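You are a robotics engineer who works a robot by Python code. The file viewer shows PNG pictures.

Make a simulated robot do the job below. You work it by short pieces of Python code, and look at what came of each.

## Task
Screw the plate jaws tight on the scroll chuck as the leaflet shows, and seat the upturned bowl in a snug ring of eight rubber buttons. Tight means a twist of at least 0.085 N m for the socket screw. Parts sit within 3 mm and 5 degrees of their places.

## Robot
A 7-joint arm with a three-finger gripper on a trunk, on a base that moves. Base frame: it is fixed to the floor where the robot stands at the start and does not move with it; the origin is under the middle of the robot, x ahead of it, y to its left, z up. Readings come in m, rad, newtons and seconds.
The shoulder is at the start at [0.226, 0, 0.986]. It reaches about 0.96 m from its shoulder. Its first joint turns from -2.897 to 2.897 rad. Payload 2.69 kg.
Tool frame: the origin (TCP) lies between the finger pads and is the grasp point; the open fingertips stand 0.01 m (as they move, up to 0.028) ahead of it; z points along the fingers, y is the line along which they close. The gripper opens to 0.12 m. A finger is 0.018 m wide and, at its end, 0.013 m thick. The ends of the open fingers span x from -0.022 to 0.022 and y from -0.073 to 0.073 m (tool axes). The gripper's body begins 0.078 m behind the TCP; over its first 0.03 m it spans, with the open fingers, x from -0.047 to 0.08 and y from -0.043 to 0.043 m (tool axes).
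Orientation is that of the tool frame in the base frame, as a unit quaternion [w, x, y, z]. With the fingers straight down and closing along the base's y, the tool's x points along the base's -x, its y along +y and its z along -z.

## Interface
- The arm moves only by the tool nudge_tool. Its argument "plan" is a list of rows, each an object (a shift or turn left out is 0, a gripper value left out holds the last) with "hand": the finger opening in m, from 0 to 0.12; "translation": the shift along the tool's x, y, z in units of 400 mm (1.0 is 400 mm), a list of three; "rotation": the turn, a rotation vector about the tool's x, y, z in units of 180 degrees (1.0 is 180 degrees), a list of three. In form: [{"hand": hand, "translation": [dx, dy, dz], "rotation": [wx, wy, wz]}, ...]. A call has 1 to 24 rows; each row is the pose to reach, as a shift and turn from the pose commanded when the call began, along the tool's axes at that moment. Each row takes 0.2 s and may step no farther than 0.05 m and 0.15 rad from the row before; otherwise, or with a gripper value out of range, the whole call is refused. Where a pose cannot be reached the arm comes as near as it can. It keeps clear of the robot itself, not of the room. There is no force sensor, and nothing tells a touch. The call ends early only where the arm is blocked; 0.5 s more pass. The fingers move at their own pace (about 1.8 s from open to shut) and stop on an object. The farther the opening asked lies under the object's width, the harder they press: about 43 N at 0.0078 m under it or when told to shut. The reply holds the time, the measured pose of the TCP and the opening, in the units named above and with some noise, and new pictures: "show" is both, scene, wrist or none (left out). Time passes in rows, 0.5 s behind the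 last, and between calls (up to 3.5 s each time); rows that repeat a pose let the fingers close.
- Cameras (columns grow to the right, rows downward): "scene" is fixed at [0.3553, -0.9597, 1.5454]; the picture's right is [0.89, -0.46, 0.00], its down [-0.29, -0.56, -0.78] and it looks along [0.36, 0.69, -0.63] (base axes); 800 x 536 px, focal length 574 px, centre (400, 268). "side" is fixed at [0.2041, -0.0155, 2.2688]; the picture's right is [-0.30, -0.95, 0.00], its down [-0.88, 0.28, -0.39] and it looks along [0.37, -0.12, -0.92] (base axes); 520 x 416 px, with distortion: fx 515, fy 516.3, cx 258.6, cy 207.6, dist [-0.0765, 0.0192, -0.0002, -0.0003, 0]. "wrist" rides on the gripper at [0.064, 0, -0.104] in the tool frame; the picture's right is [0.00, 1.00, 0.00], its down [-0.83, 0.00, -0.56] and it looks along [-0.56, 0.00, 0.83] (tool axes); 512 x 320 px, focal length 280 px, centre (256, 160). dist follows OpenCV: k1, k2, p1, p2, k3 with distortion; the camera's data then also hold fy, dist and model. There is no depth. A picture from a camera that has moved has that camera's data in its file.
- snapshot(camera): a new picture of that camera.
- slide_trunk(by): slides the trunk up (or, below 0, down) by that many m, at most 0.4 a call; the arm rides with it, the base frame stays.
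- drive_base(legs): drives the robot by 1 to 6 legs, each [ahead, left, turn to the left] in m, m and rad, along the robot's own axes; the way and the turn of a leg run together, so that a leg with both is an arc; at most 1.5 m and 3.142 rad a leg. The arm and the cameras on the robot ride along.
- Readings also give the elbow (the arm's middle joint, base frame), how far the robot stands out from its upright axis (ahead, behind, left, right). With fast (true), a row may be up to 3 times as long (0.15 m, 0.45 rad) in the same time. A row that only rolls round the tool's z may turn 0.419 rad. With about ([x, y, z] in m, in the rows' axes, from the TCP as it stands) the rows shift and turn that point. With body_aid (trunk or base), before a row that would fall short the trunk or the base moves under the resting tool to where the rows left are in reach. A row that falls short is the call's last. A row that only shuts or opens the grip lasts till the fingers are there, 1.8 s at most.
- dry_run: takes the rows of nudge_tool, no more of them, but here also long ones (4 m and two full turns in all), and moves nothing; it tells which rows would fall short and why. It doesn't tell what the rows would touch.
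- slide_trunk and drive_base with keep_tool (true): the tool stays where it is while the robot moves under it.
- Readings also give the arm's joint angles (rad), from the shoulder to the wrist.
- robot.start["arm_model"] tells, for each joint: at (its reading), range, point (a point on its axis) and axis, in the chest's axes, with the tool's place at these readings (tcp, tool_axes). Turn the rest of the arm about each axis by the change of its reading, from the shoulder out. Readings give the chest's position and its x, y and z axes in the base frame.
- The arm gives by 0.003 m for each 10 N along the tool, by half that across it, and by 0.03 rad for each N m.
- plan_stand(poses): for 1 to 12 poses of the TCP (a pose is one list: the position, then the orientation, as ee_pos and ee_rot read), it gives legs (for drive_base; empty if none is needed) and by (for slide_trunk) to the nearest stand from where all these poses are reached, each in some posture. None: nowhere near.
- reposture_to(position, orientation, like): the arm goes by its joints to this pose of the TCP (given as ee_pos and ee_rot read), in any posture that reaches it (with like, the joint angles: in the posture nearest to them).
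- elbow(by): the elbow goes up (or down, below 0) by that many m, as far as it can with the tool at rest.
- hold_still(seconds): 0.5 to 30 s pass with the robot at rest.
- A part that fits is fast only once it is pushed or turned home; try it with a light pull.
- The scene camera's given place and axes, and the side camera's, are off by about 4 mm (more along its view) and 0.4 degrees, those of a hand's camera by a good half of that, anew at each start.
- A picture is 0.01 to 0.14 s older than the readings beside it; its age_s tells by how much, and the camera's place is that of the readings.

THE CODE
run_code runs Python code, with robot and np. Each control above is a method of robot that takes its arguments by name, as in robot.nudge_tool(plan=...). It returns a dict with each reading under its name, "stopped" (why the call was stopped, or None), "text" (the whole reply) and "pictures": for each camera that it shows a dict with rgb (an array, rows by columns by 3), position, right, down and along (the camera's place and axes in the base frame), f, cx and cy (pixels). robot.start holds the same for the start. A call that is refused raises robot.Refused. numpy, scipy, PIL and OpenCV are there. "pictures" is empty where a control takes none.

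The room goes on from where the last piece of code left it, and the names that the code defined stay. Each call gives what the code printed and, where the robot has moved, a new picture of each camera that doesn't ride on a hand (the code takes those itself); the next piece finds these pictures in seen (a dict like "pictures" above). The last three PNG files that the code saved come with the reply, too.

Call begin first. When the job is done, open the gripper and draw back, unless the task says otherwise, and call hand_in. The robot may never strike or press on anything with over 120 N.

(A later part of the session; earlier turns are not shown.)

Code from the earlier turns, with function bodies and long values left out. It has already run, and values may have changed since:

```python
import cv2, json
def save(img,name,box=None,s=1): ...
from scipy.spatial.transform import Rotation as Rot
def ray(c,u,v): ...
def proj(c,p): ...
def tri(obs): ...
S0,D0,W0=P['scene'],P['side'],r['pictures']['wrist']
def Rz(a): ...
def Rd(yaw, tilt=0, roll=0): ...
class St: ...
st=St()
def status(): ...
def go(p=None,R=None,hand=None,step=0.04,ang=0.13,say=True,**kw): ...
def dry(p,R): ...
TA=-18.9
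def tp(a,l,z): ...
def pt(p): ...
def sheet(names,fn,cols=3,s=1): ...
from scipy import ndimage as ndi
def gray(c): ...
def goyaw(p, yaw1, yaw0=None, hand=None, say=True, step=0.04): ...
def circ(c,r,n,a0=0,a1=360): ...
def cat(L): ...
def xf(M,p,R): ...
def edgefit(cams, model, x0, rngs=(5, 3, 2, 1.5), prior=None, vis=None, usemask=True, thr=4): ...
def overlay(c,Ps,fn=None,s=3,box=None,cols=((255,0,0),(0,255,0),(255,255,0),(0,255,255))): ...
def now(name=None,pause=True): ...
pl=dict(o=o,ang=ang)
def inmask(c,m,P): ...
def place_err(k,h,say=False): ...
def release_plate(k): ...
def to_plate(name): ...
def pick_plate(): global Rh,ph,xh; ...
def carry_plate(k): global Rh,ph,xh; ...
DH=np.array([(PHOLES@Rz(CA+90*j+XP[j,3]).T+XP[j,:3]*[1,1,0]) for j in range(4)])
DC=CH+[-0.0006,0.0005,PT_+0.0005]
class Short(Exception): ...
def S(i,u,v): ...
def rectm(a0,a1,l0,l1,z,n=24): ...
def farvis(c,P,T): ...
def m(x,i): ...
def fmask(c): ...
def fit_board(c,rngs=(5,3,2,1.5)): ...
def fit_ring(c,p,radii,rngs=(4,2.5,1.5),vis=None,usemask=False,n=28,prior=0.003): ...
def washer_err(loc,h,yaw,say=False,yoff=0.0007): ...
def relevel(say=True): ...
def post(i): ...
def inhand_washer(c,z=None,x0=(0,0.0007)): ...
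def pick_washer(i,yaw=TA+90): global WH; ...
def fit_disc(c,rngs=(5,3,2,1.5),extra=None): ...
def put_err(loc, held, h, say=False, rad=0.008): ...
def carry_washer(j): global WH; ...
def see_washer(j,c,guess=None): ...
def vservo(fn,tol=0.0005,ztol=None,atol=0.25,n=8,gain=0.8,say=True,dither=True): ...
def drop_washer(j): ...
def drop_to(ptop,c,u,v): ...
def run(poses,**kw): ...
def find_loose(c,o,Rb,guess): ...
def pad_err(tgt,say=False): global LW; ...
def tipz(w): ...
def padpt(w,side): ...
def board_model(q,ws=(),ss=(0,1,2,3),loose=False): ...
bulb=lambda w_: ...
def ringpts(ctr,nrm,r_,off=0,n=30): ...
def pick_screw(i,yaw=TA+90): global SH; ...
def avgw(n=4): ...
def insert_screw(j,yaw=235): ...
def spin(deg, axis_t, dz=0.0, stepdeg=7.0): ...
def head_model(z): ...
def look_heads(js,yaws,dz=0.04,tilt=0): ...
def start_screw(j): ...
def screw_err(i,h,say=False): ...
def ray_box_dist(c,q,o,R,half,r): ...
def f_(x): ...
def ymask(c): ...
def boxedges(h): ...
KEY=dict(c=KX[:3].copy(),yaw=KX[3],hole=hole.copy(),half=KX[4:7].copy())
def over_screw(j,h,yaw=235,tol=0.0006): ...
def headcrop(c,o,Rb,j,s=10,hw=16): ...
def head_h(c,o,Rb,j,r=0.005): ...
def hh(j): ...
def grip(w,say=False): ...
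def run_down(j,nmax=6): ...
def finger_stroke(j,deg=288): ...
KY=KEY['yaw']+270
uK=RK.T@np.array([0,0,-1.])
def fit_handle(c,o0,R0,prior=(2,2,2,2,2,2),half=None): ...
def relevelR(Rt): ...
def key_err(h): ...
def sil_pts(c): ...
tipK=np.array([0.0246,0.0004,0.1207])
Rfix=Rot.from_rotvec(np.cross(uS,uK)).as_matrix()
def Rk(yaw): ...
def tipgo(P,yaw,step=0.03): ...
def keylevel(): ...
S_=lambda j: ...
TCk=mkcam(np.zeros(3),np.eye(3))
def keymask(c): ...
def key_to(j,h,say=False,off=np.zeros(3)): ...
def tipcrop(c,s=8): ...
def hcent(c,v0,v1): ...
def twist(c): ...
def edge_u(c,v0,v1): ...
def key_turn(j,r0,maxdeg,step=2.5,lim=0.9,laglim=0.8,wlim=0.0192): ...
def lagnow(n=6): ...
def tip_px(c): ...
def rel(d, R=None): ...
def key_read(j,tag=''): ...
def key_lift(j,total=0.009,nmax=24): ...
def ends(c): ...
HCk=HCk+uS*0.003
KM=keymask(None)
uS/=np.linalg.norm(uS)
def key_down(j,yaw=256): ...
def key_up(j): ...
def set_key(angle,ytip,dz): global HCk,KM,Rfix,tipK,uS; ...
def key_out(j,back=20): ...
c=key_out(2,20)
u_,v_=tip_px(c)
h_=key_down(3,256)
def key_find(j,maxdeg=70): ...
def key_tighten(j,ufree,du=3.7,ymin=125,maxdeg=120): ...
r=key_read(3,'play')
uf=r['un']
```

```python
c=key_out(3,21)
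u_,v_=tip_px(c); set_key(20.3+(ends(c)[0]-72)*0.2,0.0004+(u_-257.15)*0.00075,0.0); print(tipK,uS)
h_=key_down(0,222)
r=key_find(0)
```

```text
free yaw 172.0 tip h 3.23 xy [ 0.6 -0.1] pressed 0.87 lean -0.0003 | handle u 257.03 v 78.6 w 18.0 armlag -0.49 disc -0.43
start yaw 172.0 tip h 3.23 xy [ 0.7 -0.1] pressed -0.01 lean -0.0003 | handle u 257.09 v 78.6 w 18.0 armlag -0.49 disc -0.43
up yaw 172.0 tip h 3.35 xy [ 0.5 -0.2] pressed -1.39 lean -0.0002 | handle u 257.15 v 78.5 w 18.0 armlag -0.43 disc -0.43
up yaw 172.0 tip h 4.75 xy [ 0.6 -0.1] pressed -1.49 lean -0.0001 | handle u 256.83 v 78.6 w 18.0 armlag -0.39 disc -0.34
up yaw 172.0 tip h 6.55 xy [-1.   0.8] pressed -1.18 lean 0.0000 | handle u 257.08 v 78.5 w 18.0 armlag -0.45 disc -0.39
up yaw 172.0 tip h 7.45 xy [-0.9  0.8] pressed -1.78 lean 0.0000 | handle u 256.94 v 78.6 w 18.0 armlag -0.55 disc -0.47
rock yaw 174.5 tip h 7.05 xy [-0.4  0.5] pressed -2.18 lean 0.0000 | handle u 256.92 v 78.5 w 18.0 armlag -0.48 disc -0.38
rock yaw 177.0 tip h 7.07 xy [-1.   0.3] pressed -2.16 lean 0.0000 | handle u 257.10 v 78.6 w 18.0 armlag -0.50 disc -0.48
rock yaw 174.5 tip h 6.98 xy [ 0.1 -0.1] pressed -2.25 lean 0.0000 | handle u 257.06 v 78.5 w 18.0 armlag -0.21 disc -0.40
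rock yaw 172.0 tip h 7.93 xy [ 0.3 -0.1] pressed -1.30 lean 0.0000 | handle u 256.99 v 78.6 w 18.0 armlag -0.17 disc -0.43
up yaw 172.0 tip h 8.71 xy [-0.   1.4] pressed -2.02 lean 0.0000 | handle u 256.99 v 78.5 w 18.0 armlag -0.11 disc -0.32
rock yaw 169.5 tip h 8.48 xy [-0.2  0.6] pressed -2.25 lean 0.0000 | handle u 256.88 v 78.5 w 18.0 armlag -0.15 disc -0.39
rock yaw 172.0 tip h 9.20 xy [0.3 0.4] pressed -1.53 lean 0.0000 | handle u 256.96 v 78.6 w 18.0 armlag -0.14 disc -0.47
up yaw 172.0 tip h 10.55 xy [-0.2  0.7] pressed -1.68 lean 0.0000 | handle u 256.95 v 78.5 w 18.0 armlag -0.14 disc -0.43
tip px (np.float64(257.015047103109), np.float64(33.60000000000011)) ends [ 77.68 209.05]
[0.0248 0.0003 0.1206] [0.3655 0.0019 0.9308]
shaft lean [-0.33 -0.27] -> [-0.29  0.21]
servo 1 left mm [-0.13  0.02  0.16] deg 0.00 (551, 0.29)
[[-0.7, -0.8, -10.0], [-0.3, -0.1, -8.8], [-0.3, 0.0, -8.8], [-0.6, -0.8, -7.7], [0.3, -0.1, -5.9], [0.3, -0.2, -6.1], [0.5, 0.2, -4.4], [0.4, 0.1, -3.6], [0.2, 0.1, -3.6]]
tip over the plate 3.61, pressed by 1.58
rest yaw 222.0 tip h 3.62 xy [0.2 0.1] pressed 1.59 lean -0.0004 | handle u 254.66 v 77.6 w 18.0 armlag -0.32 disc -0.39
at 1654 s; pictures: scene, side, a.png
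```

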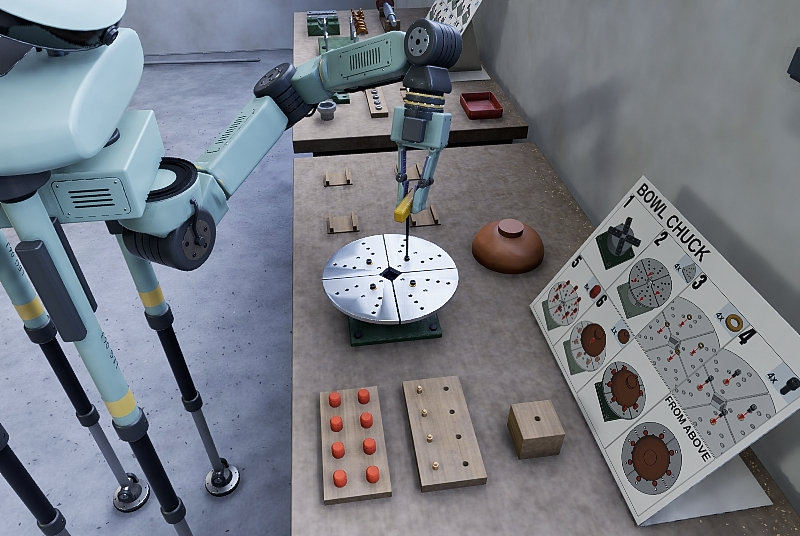

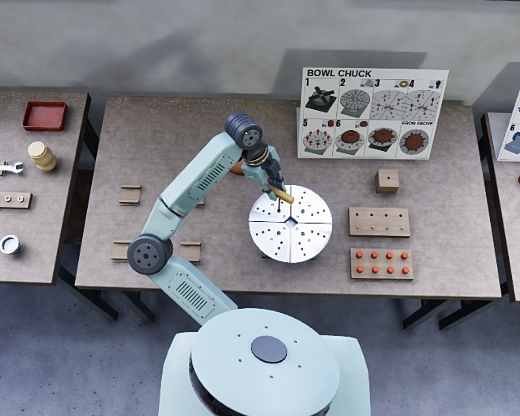

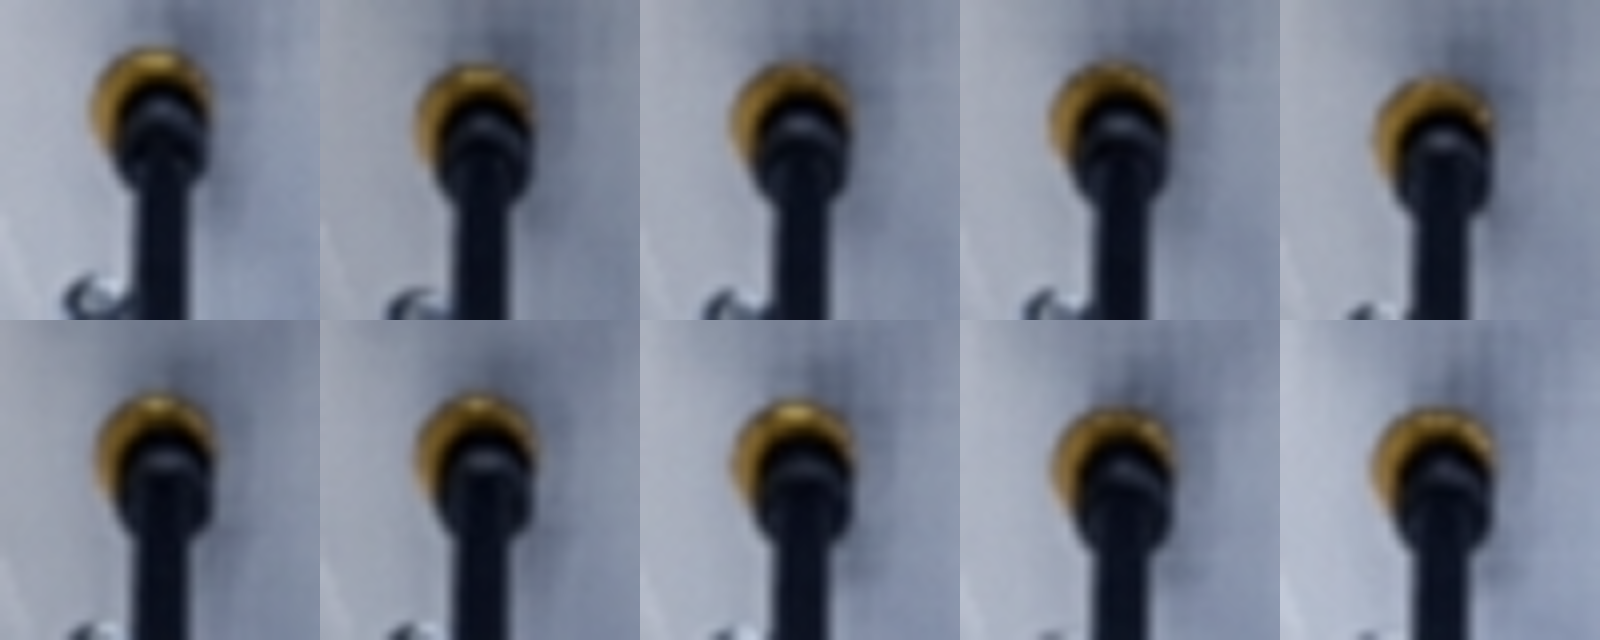

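```python
def key_read(j,tag=''):
    c=avgw(2); o,R=fit_disc(c,extra=KM); e=o+R@DH[j,1]-(c['p']+c['R']@tipK); vn=ends(c)[0]; un=np.mean(edge_u(c,int(vn)+10,int(vn)+17))
    lagy=np.degrees(Rot.from_matrix(c['R']@st.R.T).as_rotvec()[2]); da=np.degrees(np.arctan2(R[1,0],R[0,0]))
    rec=dict(yaw=st.yaw,e=e,h=-e[2],press=(st.z0-st.p[2])-e[2],un=un,vn=vn,w=c['w'],lag=lagy,da=da,c=c,lean=st.r['chest axes'][2][0])
    print('%s yaw %.1f tip h %.2f xy %s pressed %.2f lean %.4f | handle u %.2f v %.1f w %.1f armlag %.2f disc %.2f'%(tag,st.yaw,-e[2]*1e3,np.round(e[:2]*1e3,1),rec['press']*1e3,rec['lean'],un,vn,c['w']*1e3,lagy,da)); return rec
r=key_read(0,'in'); uf=r['un']
print(key_tighten(0,uf,du=3.6,maxdeg=48))
```

```text
in yaw 222.0 tip h 3.59 xy [0.2 0.1] pressed 1.56 lean -0.0004 | handle u 256.31 v 77.5 w 18.0 armlag -0.32 disc -0.39
light yaw 222.0 tip h 3.38 xy [-0.1 -0.8] pressed 1.35 lean -0.0003 | handle u 256.36 v 77.1 w 18.0 armlag -0.29 disc -0.37
turn yaw 219.0 tip h 3.32 xy [-0.2 -0.5] pressed 1.30 lean -0.0002 | handle u 256.21 v 77.2 w 18.0 armlag -0.09 disc -0.35
turn yaw 216.0 tip h 3.22 xy [ 0.3 -0.4] pressed 1.19 lean -0.0002 | handle u 255.89 v 77.3 w 18.0 armlag -0.04 disc -0.35
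turn yaw 213.0 tip h 3.24 xy [ 0.5 -0.4] pressed 1.21 lean -0.0002 | handle u 255.86 v 77.5 w 18.0 armlag 0.01 disc -0.32
turn yaw 210.0 tip h 3.07 xy [-0.2  0.4] pressed 1.04 lean -0.0003 | handle u 255.68 v 77.7 w 18.5 armlag -0.04 disc -0.23
turn yaw 207.0 tip h 3.12 xy [-0.1  0.5] pressed 1.09 lean -0.0003 | handle u 253.82 v 78.1 w 18.9 armlag 0.02 disc -0.37
turn yaw 204.0 tip h 2.99 xy [ 0. -0.] pressed 0.96 lean -0.0003 | handle u 253.12 v 78.4 w 19.3 armlag 0.16 disc -0.39
turn yaw 201.0 tip h 3.01 xy [-0.3  0.3] pressed 0.98 lean -0.0003 | handle u 252.74 v 78.8 w 19.1 armlag 0.25 disc -0.43
turn yaw 198.0 tip h 2.61 xy [0.2 0. ] pressed 0.58 lean -0.0002 | handle u 252.31 v 79.1 w 19.0 armlag -0.00 disc -0.33
turn yaw 195.0 tip h 2.86 xy [-0.2  0.4] pressed 0.83 lean -0.0002 | handle u 252.33 v 79.1 w 19.1 armlag 0.14 disc -0.50
True
at 1665 s; pictures: scene, side
```

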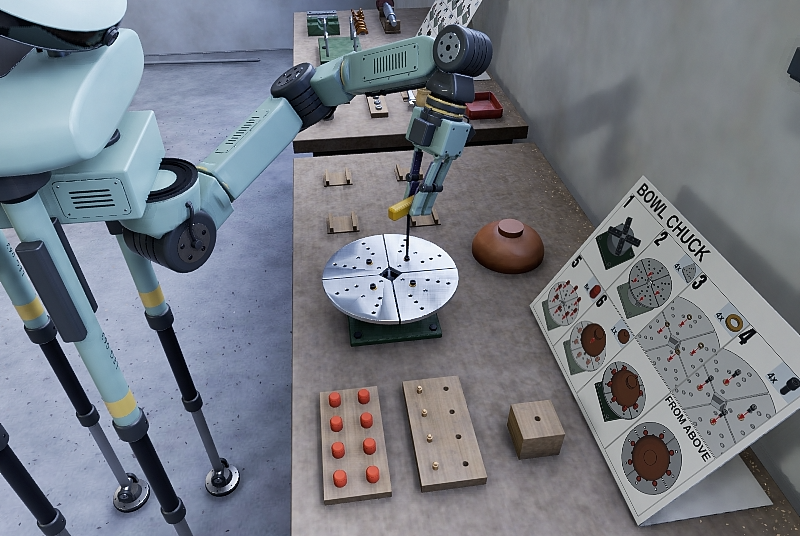

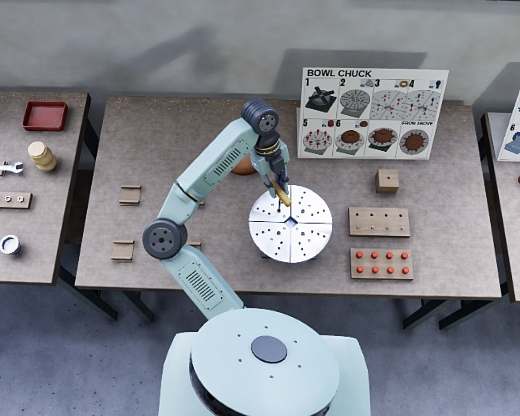

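```python
def key_lift(j,total=0.009,nmax=24):
    r=key_read(j,'start'); h0=r['h']; sgn=1; yc=st.yaw
    for i in range(nmax):
        if r['h']-h0>total: return True
        if r['press']>-0.0016 or (r['lean']<0.00025 and r['press']>-0.0035): go(st.p+[0,0,0.0015],say=False); tag='up'
        else:
            if st.yaw-yc>4: sgn=-1
            if st.yaw-yc<-1: sgn=1
            spin(2.5*sgn,tipK); tag='rock'
        r=key_read(j,tag)
    return False
c=key_out(0,24)
u_,v_=tip_px(c); set_key(20.3+(ends(c)[0]-72)*0.2,0.0004+(u_-257.15)*0.00075,0.0); print(tipK,uS)
h_=key_down(3,232)
r=key_find(3); uf=r['un']
if r['h']<0.0046: print(key_tighten(3,uf,du=3.6,maxdeg=48))
```

```text
free yaw 219.0 tip h 2.88 xy [-0.1  0.7] pressed 0.85 lean 0.0000 | handle u 256.59 v 80.8 w 18.4 armlag -0.42 disc -0.40
start yaw 219.0 tip h 2.89 xy [-0.2  0.7] pressed 0.00 lean 0.0000 | handle u 256.61 v 80.8 w 18.4 armlag -0.43 disc -0.38
up yaw 219.0 tip h 4.93 xy [-0.2  0.3] pressed 0.55 lean 0.0000 | handle u 256.61 v 80.8 w 18.4 armlag -0.41 disc -0.41
up yaw 219.0 tip h 5.72 xy [-1.   0.5] pressed -0.16 lean 0.0000 | handle u 256.60 v 80.8 w 18.4 armlag -0.31 disc -0.25
up yaw 219.0 tip h 6.61 xy [-0.7 -0.8] pressed -0.77 lean 0.0000 | handle u 256.66 v 80.8 w 18.4 armlag -0.44 disc -0.39
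up yaw 219.0 tip h 8.39 xy [-0.7 -0.7] pressed -0.49 lean 0.0000 | handle u 256.70 v 80.8 w 18.4 armlag -0.43 disc -0.38
up yaw 219.0 tip h 10.26 xy [-0.7 -0.7] pressed -0.12 lean 0.0000 | handle u 256.69 v 80.8 w 18.4 armlag -0.39 disc -0.35
tip px (np.float64(256.4168914496017), np.float64(34.40000000000012)) ends [ 80.68 210.27]
[ 0.0248 -0.0001  0.1206] [ 0.3752 -0.0023  0.9269]
shaft lean [-0.41 -0.21] -> [-0.43 -0.16]
servo 8 left mm [-0.06  0.32 -0.05] deg 0.00 (398, 0.33)
[[-0.5, -0.5, -9.6], [0.5, -1.0, -9.4], [0.1, -0.7, -8.1], [0.6, 0.4, -6.8], [0.4, 0.2, -5.8], [0.5, 0.0, -5.2], [0.4, 0.6, -3.7], [0.5, 0.9, -2.6], [0.5, 0.8, -2.4], [0.4, 0.7, -2.5]]
tip over the plate 2.50, pressed by 1.22
rest yaw 232.0 tip h 2.39 xy [0.4 0.8] pressed 1.10 lean -0.0003 | handle u 256.71 v 80.9 w 18.4 armlag -0.50 disc -0.43
light yaw 232.0 tip h 2.18 xy [-2.   0.3] pressed 0.90 lean -0.0003 | handle u 257.05 v 80.1 w 18.4 armlag -0.46 disc -0.39
turn yaw 229.0 tip h 2.12 xy [-1.8  0.2] pressed 0.84 lean -0.0003 | handle u 256.89 v 80.0 w 18.4 armlag -0.35 disc -0.36
turn yaw 226.0 tip h 2.01 xy [-1.8  0.6] pressed 0.73 lean -0.0003 | handle u 256.89 v 80.1 w 18.4 armlag -0.09 disc -0.30
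turn yaw 223.0 tip h 2.15 xy [-1.7  0.7] pressed 0.87 lean -0.0004 | handle u 255.77 v 80.5 w 18.6 armlag 0.02 disc -0.37
turn yaw 220.0 tip h 1.75 xy [-1.4  0.4] pressed 0.47 lean -0.0004 | handle u 253.94 v 80.9 w 18.9 armlag -0.09 disc -0.33
turn yaw 217.0 tip h 1.74 xy [-0.3  0.5] pressed 0.46 lean -0.0003 | handle u 253.14 v 81.6 w 19.0 armlag 0.40 disc -0.21
turn yaw 214.0 tip h 1.86 xy [-0.1  0.3] pressed 0.58 lean -0.0003 | handle u 252.66 v 81.9 w 19.0 armlag 0.18 disc -0.34
turn yaw 211.0 tip h 2.09 xy [-0.4  0.1] pressed 0.81 lean -0.0004 | handle u 252.51 v 81.9 w 19.0 armlag 0.22 disc -0.37
True
at 1697 s; pictures: scene, side, a.png
```

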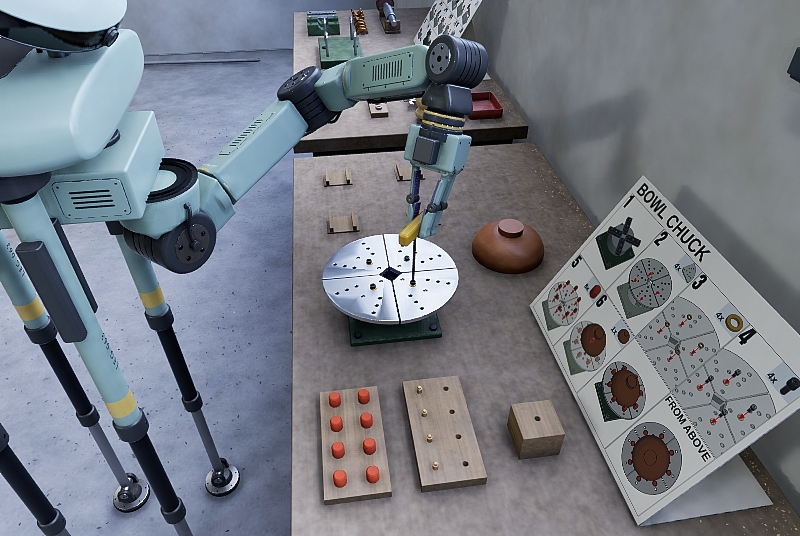

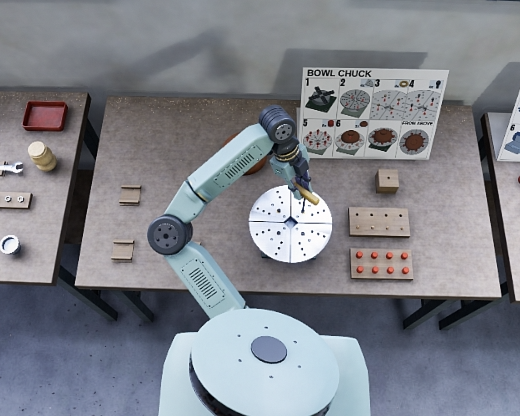

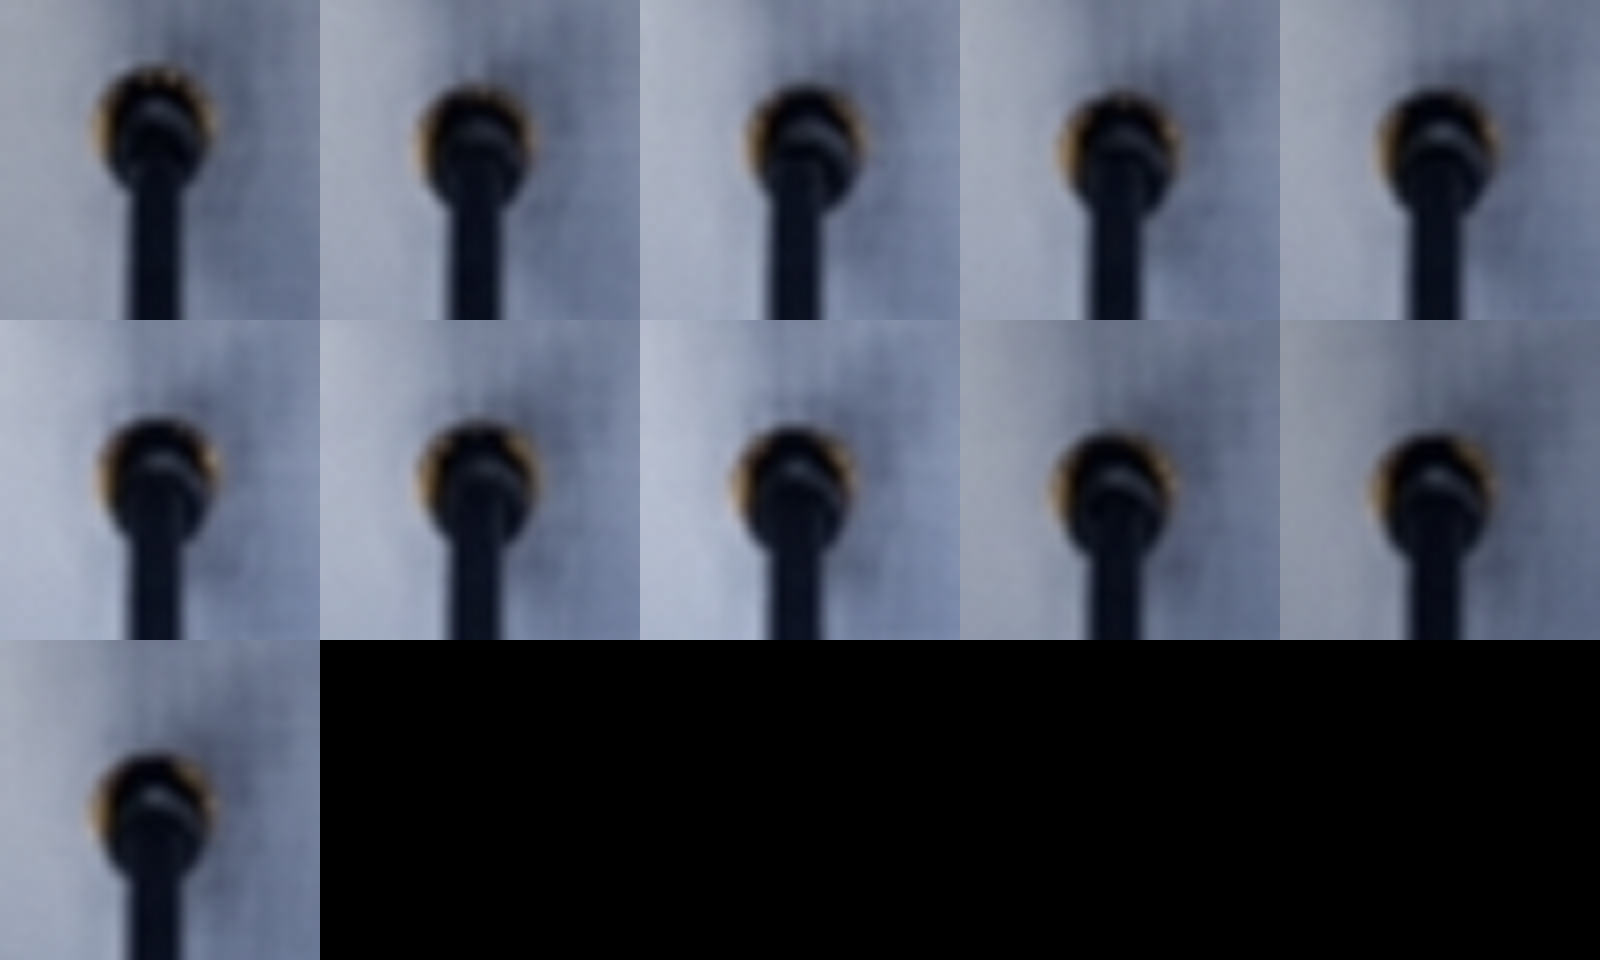

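```python
c=key_out(3,24)
u_,v_=tip_px(c); set_key(20.3+(ends(c)[0]-72)*0.2,0.0004+(u_-257.15)*0.00075,0.0)
# the tip now stands 2.7 mm higher in the hand; keep it on its line of sight
o_,d_=ray(TCk,u_+0.1,v_+3.0); Rm=Rk(0); t_=((tipK-o_)@uS-0.0027)/(d_@uS); tipK=o_+t_*d_; print(tipK); HCk=tipK-uS*0.107; KM=keymask(None)
tipgo(DC+[-0.02,-0.06,0.035],160,0.02); keylevel(); cw2=avgw(2)
sims=[robot.snapshot(camera='scene')['pictures']['scene'] for i in range(8)]; cs=dict(S0); cs['rgb']=np.mean([s['rgb'] for s in sims],0).astype(np.uint8)
T0=cw2['p']+cw2['R']@tipK; sh=np.array([T0-cw2['R']@uS*k for k in np.linspace(0.005,0.08,12)]); uv=proj(cs,sh); g_=gray(cs); d=[]
for u,v in uv:
    vv=int(v); u0=u+(vv+0.5-v)*(uv[-1,0]-uv[0,0])/(uv[-1,1]-uv[0,1]); a=int(u0)-4; row=g_[vv,a:a+14]; k=np.argmin(row); lo=max(k-3,0); seg_=row[lo:k+4]; bg=np.median(row); w_=np.clip((bg*0.6-seg_),0,None); d.append(a+lo+0.5+(w_*np.arange(len(seg_))).sum()/w_.sum()-u0)
print(np.round(d,2)); overlay(cs,[sh],'a.png',8,(int(uv[0,0])-45,int(uv[0,1])-95,int(uv[0,0])+45,int(uv[0,1])+25))
```

```text
free yaw 235.0 tip h 1.93 xy [-0.8  0.5] pressed 0.65 lean -0.0001 | handle u 256.71 v 83.1 w 18.0 armlag -0.23 disc -0.37
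start yaw 235.0 tip h 1.79 xy [-0.8  0.6] pressed -0.13 lean 0.0000 | handle u 256.70 v 83.2 w 18.0 armlag -0.25 disc -0.33
up yaw 235.0 tip h 2.50 xy [-0.8  0.5] pressed -0.93 lean 0.0000 | handle u 256.71 v 83.1 w 18.0 armlag -0.28 disc -0.39
up yaw 235.0 tip h 4.26 xy [-1.   0.3] pressed -0.66 lean 0.0000 | handle u 256.75 v 83.1 w 18.0 armlag -0.20 disc -0.31
up yaw 235.0 tip h 6.13 xy [-1.   0.4] pressed -0.29 lean 0.0000 | handle u 256.81 v 83.0 w 18.0 armlag -0.22 disc -0.31
up yaw 235.0 tip h 8.00 xy [-1.   0.4] pressed 0.07 lean 0.0000 | handle u 256.80 v 83.1 w 18.0 armlag -0.22 disc -0.32
up yaw 235.0 tip h 9.28 xy [-1.5  0.5] pressed -0.14 lean 0.0000 | handle u 256.78 v 83.0 w 18.0 armlag -0.25 disc -0.41
tip px (np.float64(255.3725544166034), np.float64(36.300000000000146)) ends [ 83.01 211.45]
[ 0.0231 -0.0008  0.1184]
shaft lean [-0.33  0.23] -> [-0.15 -0.28]
[-0.42  3.63 -0.88  2.65  2.52  2.52  3.    3.01  3.09  3.5   3.5   3.5 ]
at 1712 s; pictures: scene, side, a.png
```

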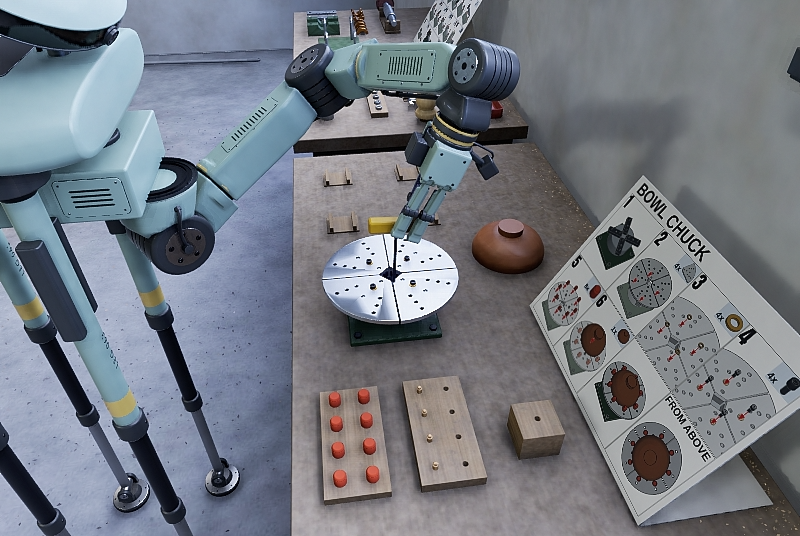

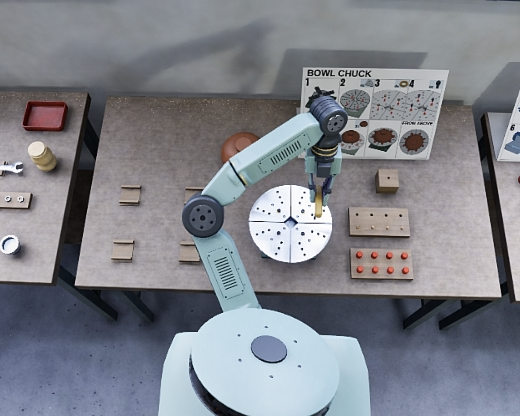

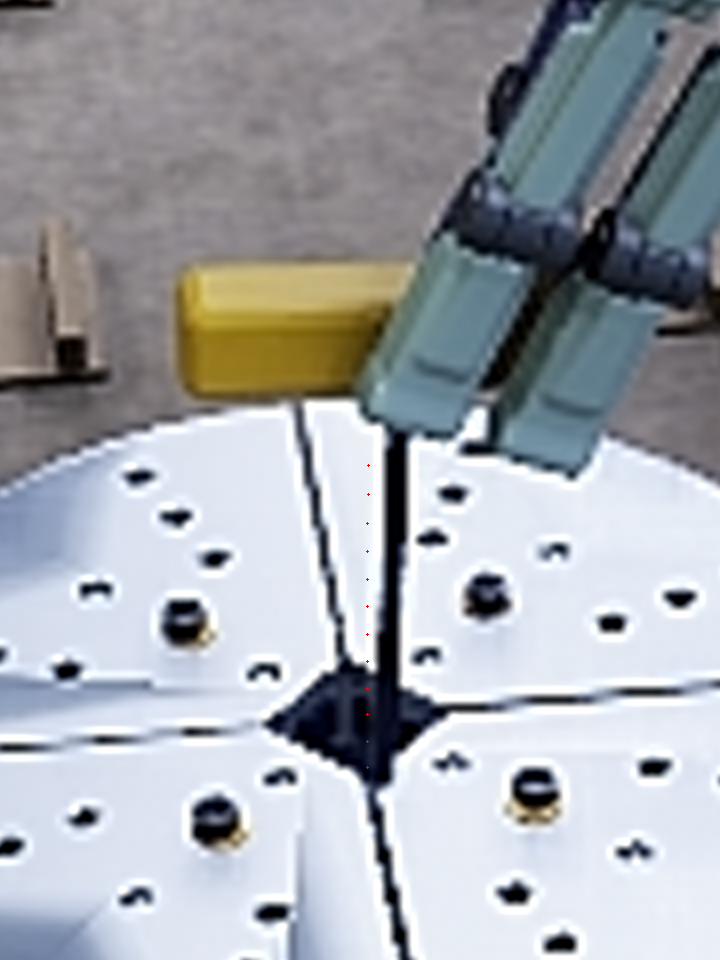

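```python
set_key(21.1,tipK[1],0.0)
tipgo(DC+[-0.02,-0.06,0.045],KY,0.02); tipgo(np.r_[KEY['hole'][:2]+[0.002,-0.002],0.955],KY,0.03); tipgo(np.r_[KEY['hole'][:2]+[0.002,-0.002],0.891],KY,0.012); keylevel()
KM=keymask(None)
def blockm(x): return cat([rectm(-x[0],x[0],-x[1],x[1],0),circ([x[2],x[3],0],x[4],24)])
c=avgw(4); H0=KEY['hole']
x=edgefit([c],lambda x,i: xf(blockm(x[4:]),x[:3],Rz(x[3])),list(H0)+[TA,0.03,0.029,0,0,0.0038],rngs=(5,3,2,1.5),vis=lambda c,P,T: ~inmask(c,KM,P),prior=[0.002,0.002,0.0002,1,0.002,0.002,0.0003,0.0003,0.0003])
print(np.round(x,4),edgefit.info); BLK=blockm(x[4:]); BH=np.r_[x[6:8],0]; BX=x[:4].copy()
overlay(c,[xf(BLK,x[:3],Rz(x[3]))[0],(c['p']+c['R']@tipK)[None]],'a.png',9,(196,0,316,90))
```

```text
shaft lean [-0.43 -0.01] -> [-0.1  -0.15]
[  0.7518  -0.6051   0.8692 -18.2605   0.0296   0.0291  -0.0002  -0.       0.0039] (104, 0.09)
at 1720 s; pictures: scene, side, a.png
```

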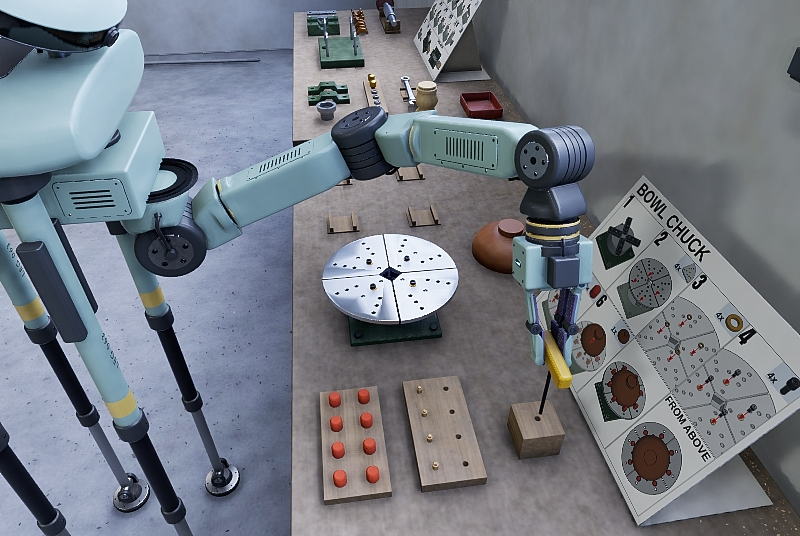

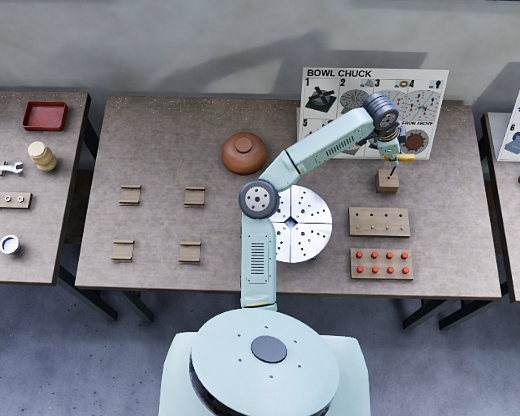

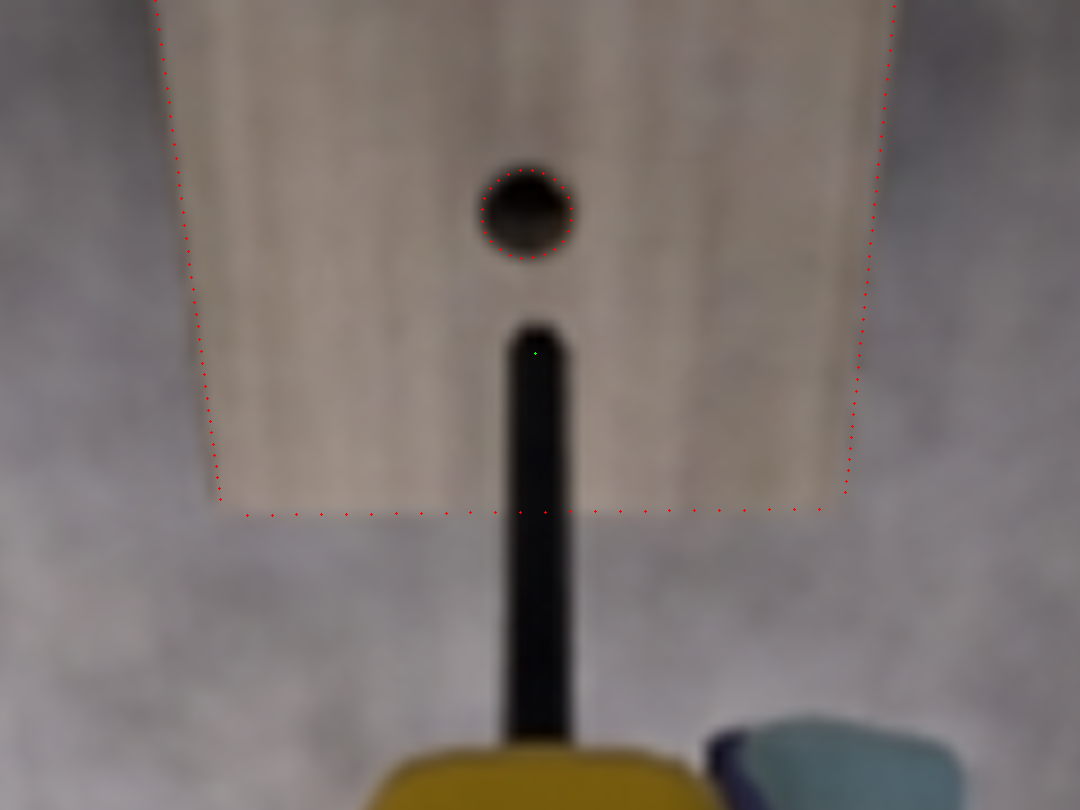

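```python
def blk_err(h):
    def fn():
        c=now(pause=False)
        x=edgefit([c],lambda x,i: xf(BLK,x[:3],Rz(x[3])),BX,rngs=(4,3,2,1.5),vis=lambda c,P,T: ~inmask(c,KM,P),prior=[0.001,0.001,0.0005,0.4]); pl['c']=c
        return x[:3]+Rz(x[3])@BH+[0,0,h]-(c['p']+c['R']@tipK),0.
    return fn
vservo(blk_err(0.008),tol=0.0008,ztol=0.001); vservo(blk_err(0.002),tol=0.0004,ztol=0.0008,gain=0.6,dither=False)
f=blk_err(0.0); e,_=f(); z0=st.p[2]+e[2]; ims=[tipcrop(pl['c'])]
for i in range(24):
    dz=0.0015 if e[2]<0.005 else 0.003
    go(st.p+[0.4*e[0],0.4*e[1],-dz] if e[2]<0.005 else st.p+[0,0,-dz],say=False); e,_=f(); lag=(z0-st.p[2])-e[2]; lean=st.r['chest axes'][2][0]
    print('depth %.1f xy %s lag %.1f lean %.4f'%(e[2]*1e3,np.round(e[:2]*1e3,1),lag*1e3,lean),edgefit.info)
    if i<4: ims.append(tipcrop(pl['c']))
    if lag>0.0028 or lean<-0.00035 or e[2]>0.0365: break
sheet(ims,'a.png',5,1); save(pl['c']['rgb'],'b.png',(156,0,356,220),3)
```

```text
servo 2 left mm [-0.06  0.1   0.28] deg 0.00 (103, 0.09)
servo 2 left mm [ 0.09  0.19 -0.33] deg 0.00 (95, 0.1)
depth -1.1 xy [-0.5 -0.7] lag 0.3 lean 0.0001 (100, 0.1)
depth 0.2 xy [-0.7 -0.9] lag 0.5 lean 0.0000 (99, 0.13)
depth 1.7 xy [-0.7 -1. ] lag 0.5 lean 0.0000 (97, 0.11)
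depth 3.3 xy [ 0.  -0.2] lag 0.3 lean 0.0000 (99, 0.11)
depth 5.4 xy [-0.  -0.6] lag -0.3 lean 0.0001 (99, 0.12)
depth 8.0 xy [-0.2 -0.9] lag 0.2 lean 0.0000 (97, 0.12)
depth 11.2 xy [-0.1  0.7] lag -0.0 lean 0.0001 (119, 0.13)
depth 13.2 xy [-0.1  0.6] lag 0.9 lean 0.0000 (121, 0.11)
depth 17.6 xy [0.6 0.9] lag -0.4 lean 0.0000 (118, 0.13)
depth 20.5 xy [0.2 0.5] lag -0.3 lean 0.0000 (116, 0.12)
depth 23.4 xy [0.3 0.9] lag -0.3 lean 0.0000 (116, 0.13)
depth 26.9 xy [0.3 0.9] lag -0.8 lean 0.0001 (111, 0.16)
depth 29.5 xy [-0.1  0.4] lag -0.3 lean 0.0000 (112, 0.11)
depth 32.8 xy [-0.1  0.4] lag -0.7 lean 0.0001 (110, 0.11)
depth 34.7 xy [0.1 0.8] lag 0.5 lean -0.0001 (109, 0.13)
depth 38.3 xy [-0.1  1.2] lag -0.1 lean -0.0001 (102, 0.15)
at 1731 s; pictures: scene, side, a.png, b.png
```

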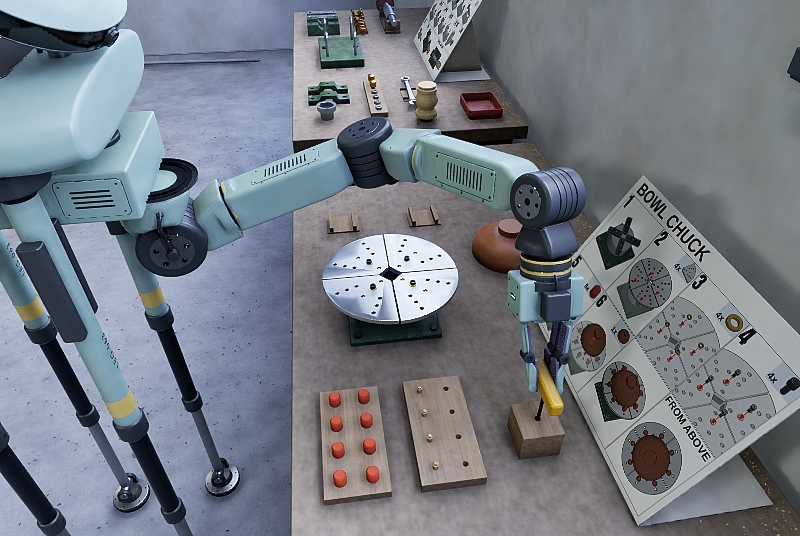

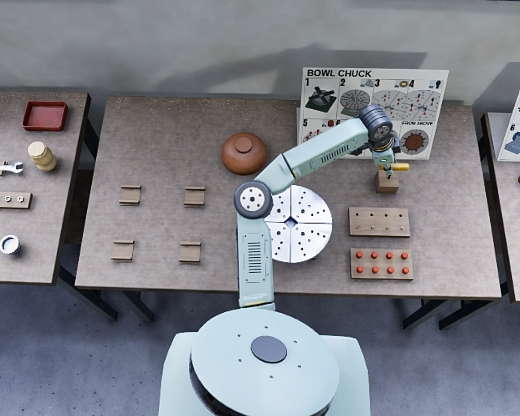

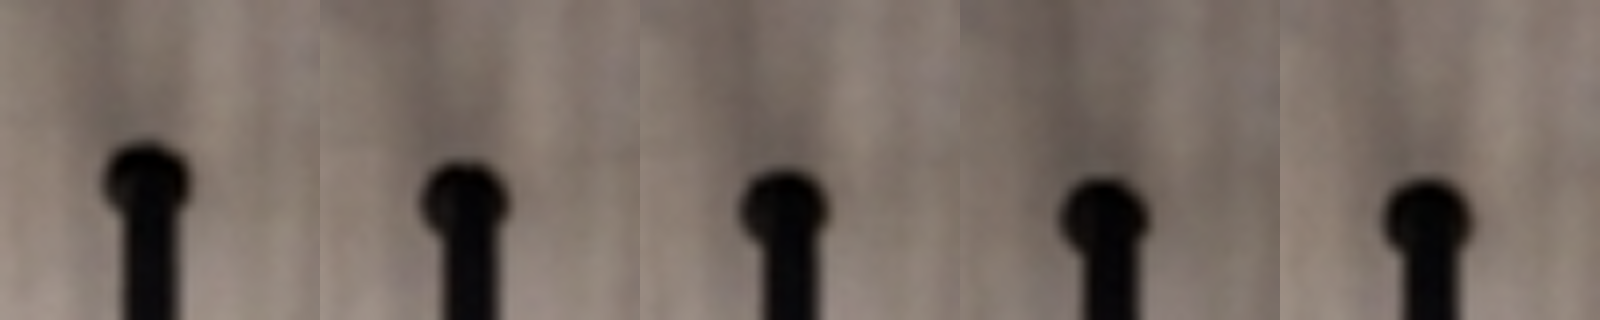

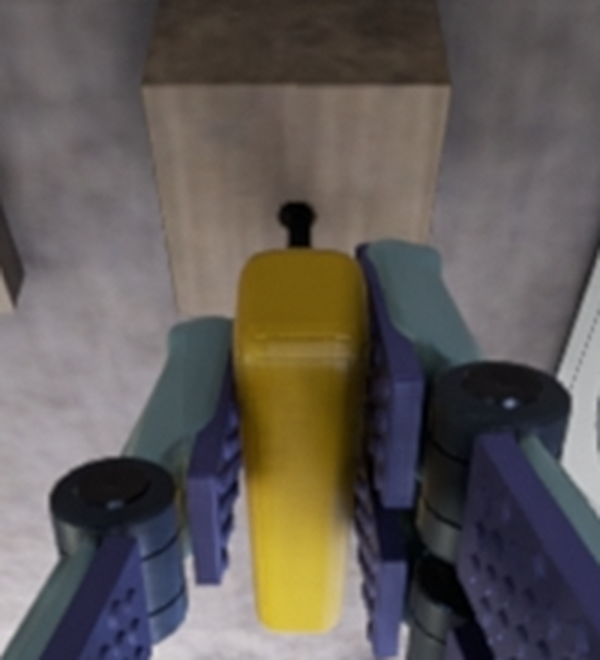

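```python
for i in range(3):
    go(st.p+[0,0,-0.001],say=False); e,_=f(); lag=(z0-st.p[2])-e[2]; print('depth %.1f lag %.1f'%(e[2]*1e3,lag*1e3),st.r['chest axes'][2][0])
    if lag>0.001: break
grip(0.0165); grip(0.024); grip(0.045); go(st.p+[0,0,0.045],step=0.012)
c=avgw(3); o,Rh,x=fit_handle(c,KEY['c'],Rz(KEY['yaw']),prior=(3,3,1,0.5,0.5,10)); print('key against its first pose (mm, deg)',np.round(x,1),fit_handle.info); ims=[c['rgb']]
go(st.p+[0,0,0.02],Rd(245),say=False); st.yaw=245
BV=[]; BC=tp(0.65,-0.295,0.85)
for y in [TA+225,TA+180,TA+90,TA]:
    R=Rd(y); goyaw([*(BC+R[:,0]*0.035)[:2],1.0 if y>200 else 0.975],y,hand=0.11,say=False)
    if y>200: go([*st.p[:2],0.975],say=False)
    status(); c=avgw(3); BV.append(c)
sheet(ims+[c['rgb'] for c in BV],'a.png',2,1.5)
```

```text
depth 39.4 lag -0.3 0.0
depth 40.7 lag -0.5 0.0
depth 40.2 lag 1.0 0.0
t 1736.3 p [ 0.7589 -0.5852  0.9906] yaw -109.08 err mm [-1.7 -0.  -3.7] deg [ 0.41  0.25 -0.2 ] w 0.0447 q [-0.187, 1.909, 1.417, 1.206, 1.131, 1.499, -2.665]
key against its first pose (mm, deg) [-1.7 -3.4 -0.9  1.3 -0.2 -0.2] (139, 0.13)
t 1740.0 p [ 0.5509 -0.475   0.9727] yaw -154.23 err mm [ 0.1 -0.8 -2.3] deg [ 0.45  0.1  -0.33] w 0.1097 q [-0.246, 2.012, 1.288, 1.864, 1.059, 1.695, -2.494]
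t 1742.0 p [ 0.5515 -0.501   0.974 ] yaw 160.88 err mm [-1. -0. -1.] deg [ 0.64  0.36 -0.21] w 0.1097 q [-0.134, 1.906, 1.248, 1.777, 1.157, 1.808, -1.742]
t 1745.2 p [ 0.5076 -0.5212  0.9752] yaw 70.62 err mm [-0.5  1.6  0.2] deg [ 0.51  0.08 -0.48] w 0.1097 q [-0.012, 1.887, 1.236, 1.765, 1.178, 1.827, -0.279]
t 1748.6 p [ 0.4857 -0.4771  0.9723] yaw -19.34 err mm [-0.6  1.2 -2.7] deg [ 0.75  0.34 -0.44] w 0.1097 q [-0.093, 1.887, 1.18, 1.932, 1.115, 1.808, 1.19]
at 1749 s; pictures: scene, side, a.png
```

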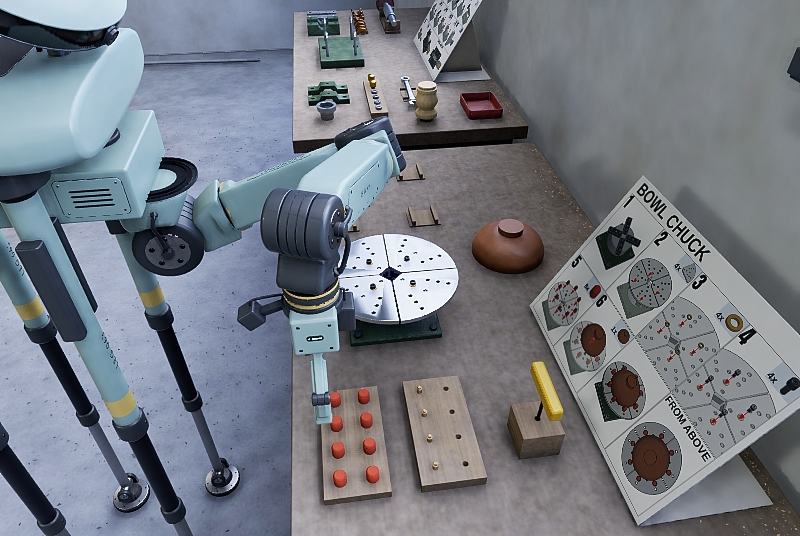

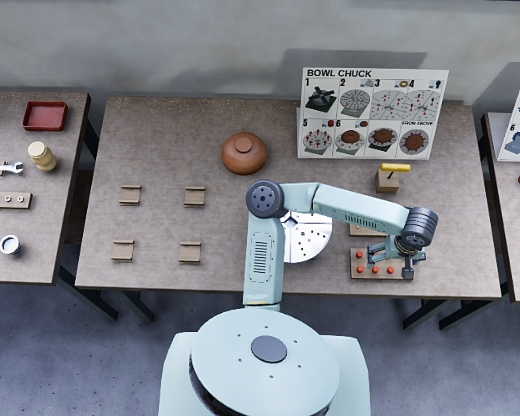

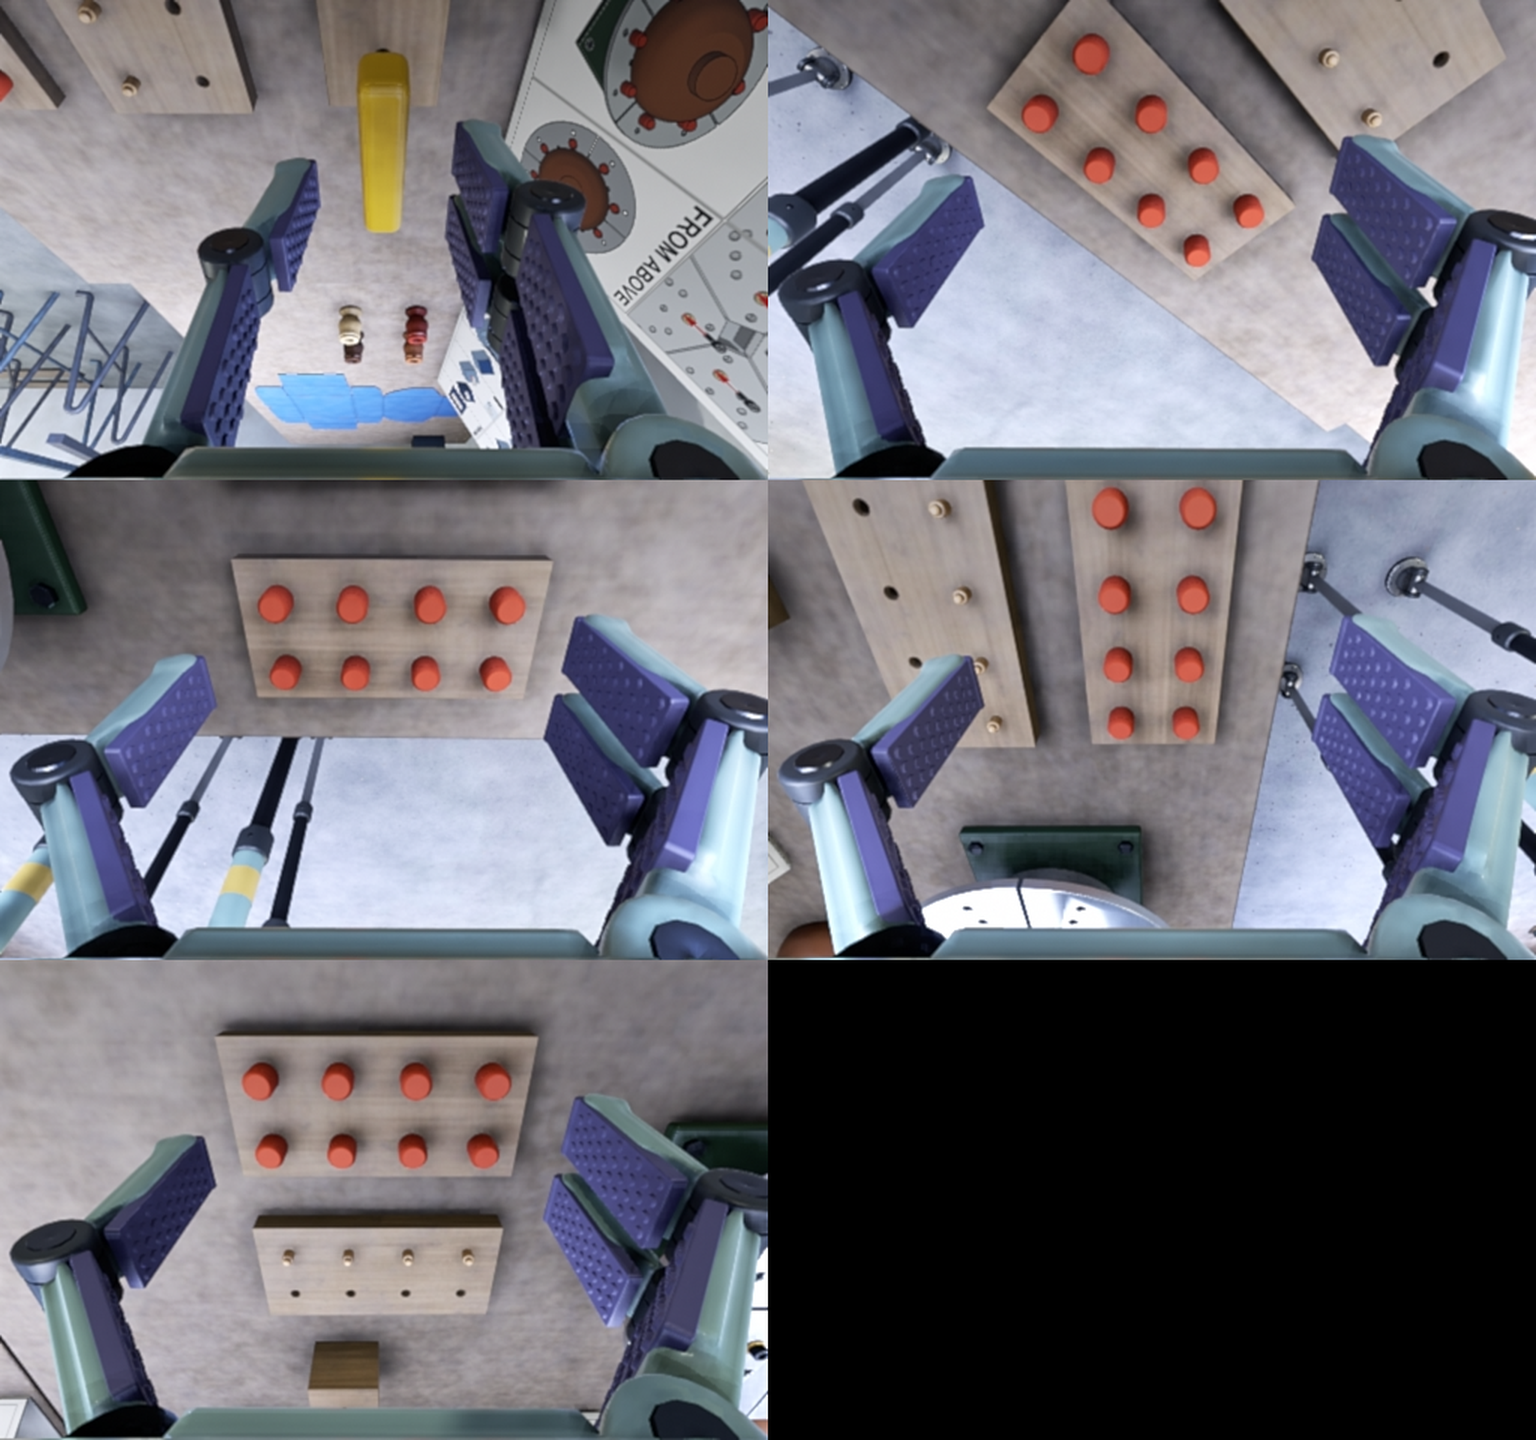

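```python
cn=[tri([(BV[3],a[0]/1.5,a[1]/1.5),(BV[1],b[0]/1.5,b[1]/1.5)]) for a,b in [((216,76),(526,218)),((537,77),(257,217)),((513,216),(232,79)),((246,215),(551,81))]]
for p_,r_ in cn: print(pt(p_),r_)
B2c=np.mean([p_ for p_,_ in cn],0)
x=edgefit(BV,lambda x,i: xf(rectm(-x[4],x[4],-x[5],x[5],0),x[:3]+np.r_[x[6+2*i:8+2*i],0],Rz(x[3])),list(B2c)+[TA,0.044,0.088]+[0]*8,rngs=(4,3,2,1.5),prior=[0.005]*3+[2,0.003,0.003]+[0.0005]*8)
print(np.round(x,4),edgefit.info); B2=x[:3].copy(); B2A=x[3]; B2M=rectm(-x[4],x[4],-x[5],x[5],0); B2off=x[6:].reshape(-1,2)
def redness(c):
    im=c['rgb'].astype(float); return (im[...,0]-im[...,1])/(im.sum(2)/3+10)
def red_contour(c,uv,rad=26,n=48,thr=None):
    Z=redness(c); a=np.arange(n)*2*np.pi/n; rs=np.arange(0,rad,0.1); out=[]
    for t in a:
        pr=ndi.map_coordinates(Z,[uv[1]+rs*np.sin(t)-0.5,uv[0]+rs*np.cos(t)-0.5],order=1,mode='nearest')
        k=np.argmax(pr<0.45)
        if k<15 or k+25>=len(pr): continue
        hi=np.max(pr[max(k-30,0):k]); lo=pr[k+25]; th=(hi+lo)/2; k2=k-30+np.argmax(pr[max(k-30,0):]<th) if k>=30 else k
        out.append([uv[0]+rs[k2]*np.cos(t),uv[1]+rs[k2]*np.sin(t)])
    return np.array(out)
BP=[np.array([sa*0.022,l_,0]) for sa in(1,-1) for l_ in (0.066,0.022,-0.022,-0.066)]
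ims=[]
for c in (BV[3],BV[1]):
    im=cv2.resize(c['rgb'],None,fx=6,fy=6,interpolation=cv2.INTER_CUBIC)
    for p_ in BP:
        for u,v in red_contour(c,proj(c,B2+Rz(B2A)@p_+[0,0,0.008]))*6: cv2.circle(im,(int(u),int(v)),1,(0,255,0),-1)
    ims.append(im[6*45:6*150,6*140:6*375])
sheet(ims,'a.png',1,1)
```

```text
[ 0.6019 -0.3879  0.8326] [array([-1.8,  0.1]), array([-1.4, -0.2])]
[ 0.602  -0.2082  0.8343] [array([0.8, 0.1]), array([ 0.6, -0.1])]
[ 0.691  -0.2075  0.8331] [array([-0.7, -0.1]), array([-0.9,  0.1])]
[ 0.6906 -0.3861  0.8322] [array([-0.5,  0.1]), array([-0.6, -0. ])]
[  0.5157  -0.4907   0.8347 -18.9338   0.0446   0.0893   0.       0.      -0.0001  -0.0004   0.0005   0.0002  -0.0008   0.    ] (535, 0.09)
at 1749 s; pictures: a.png
```

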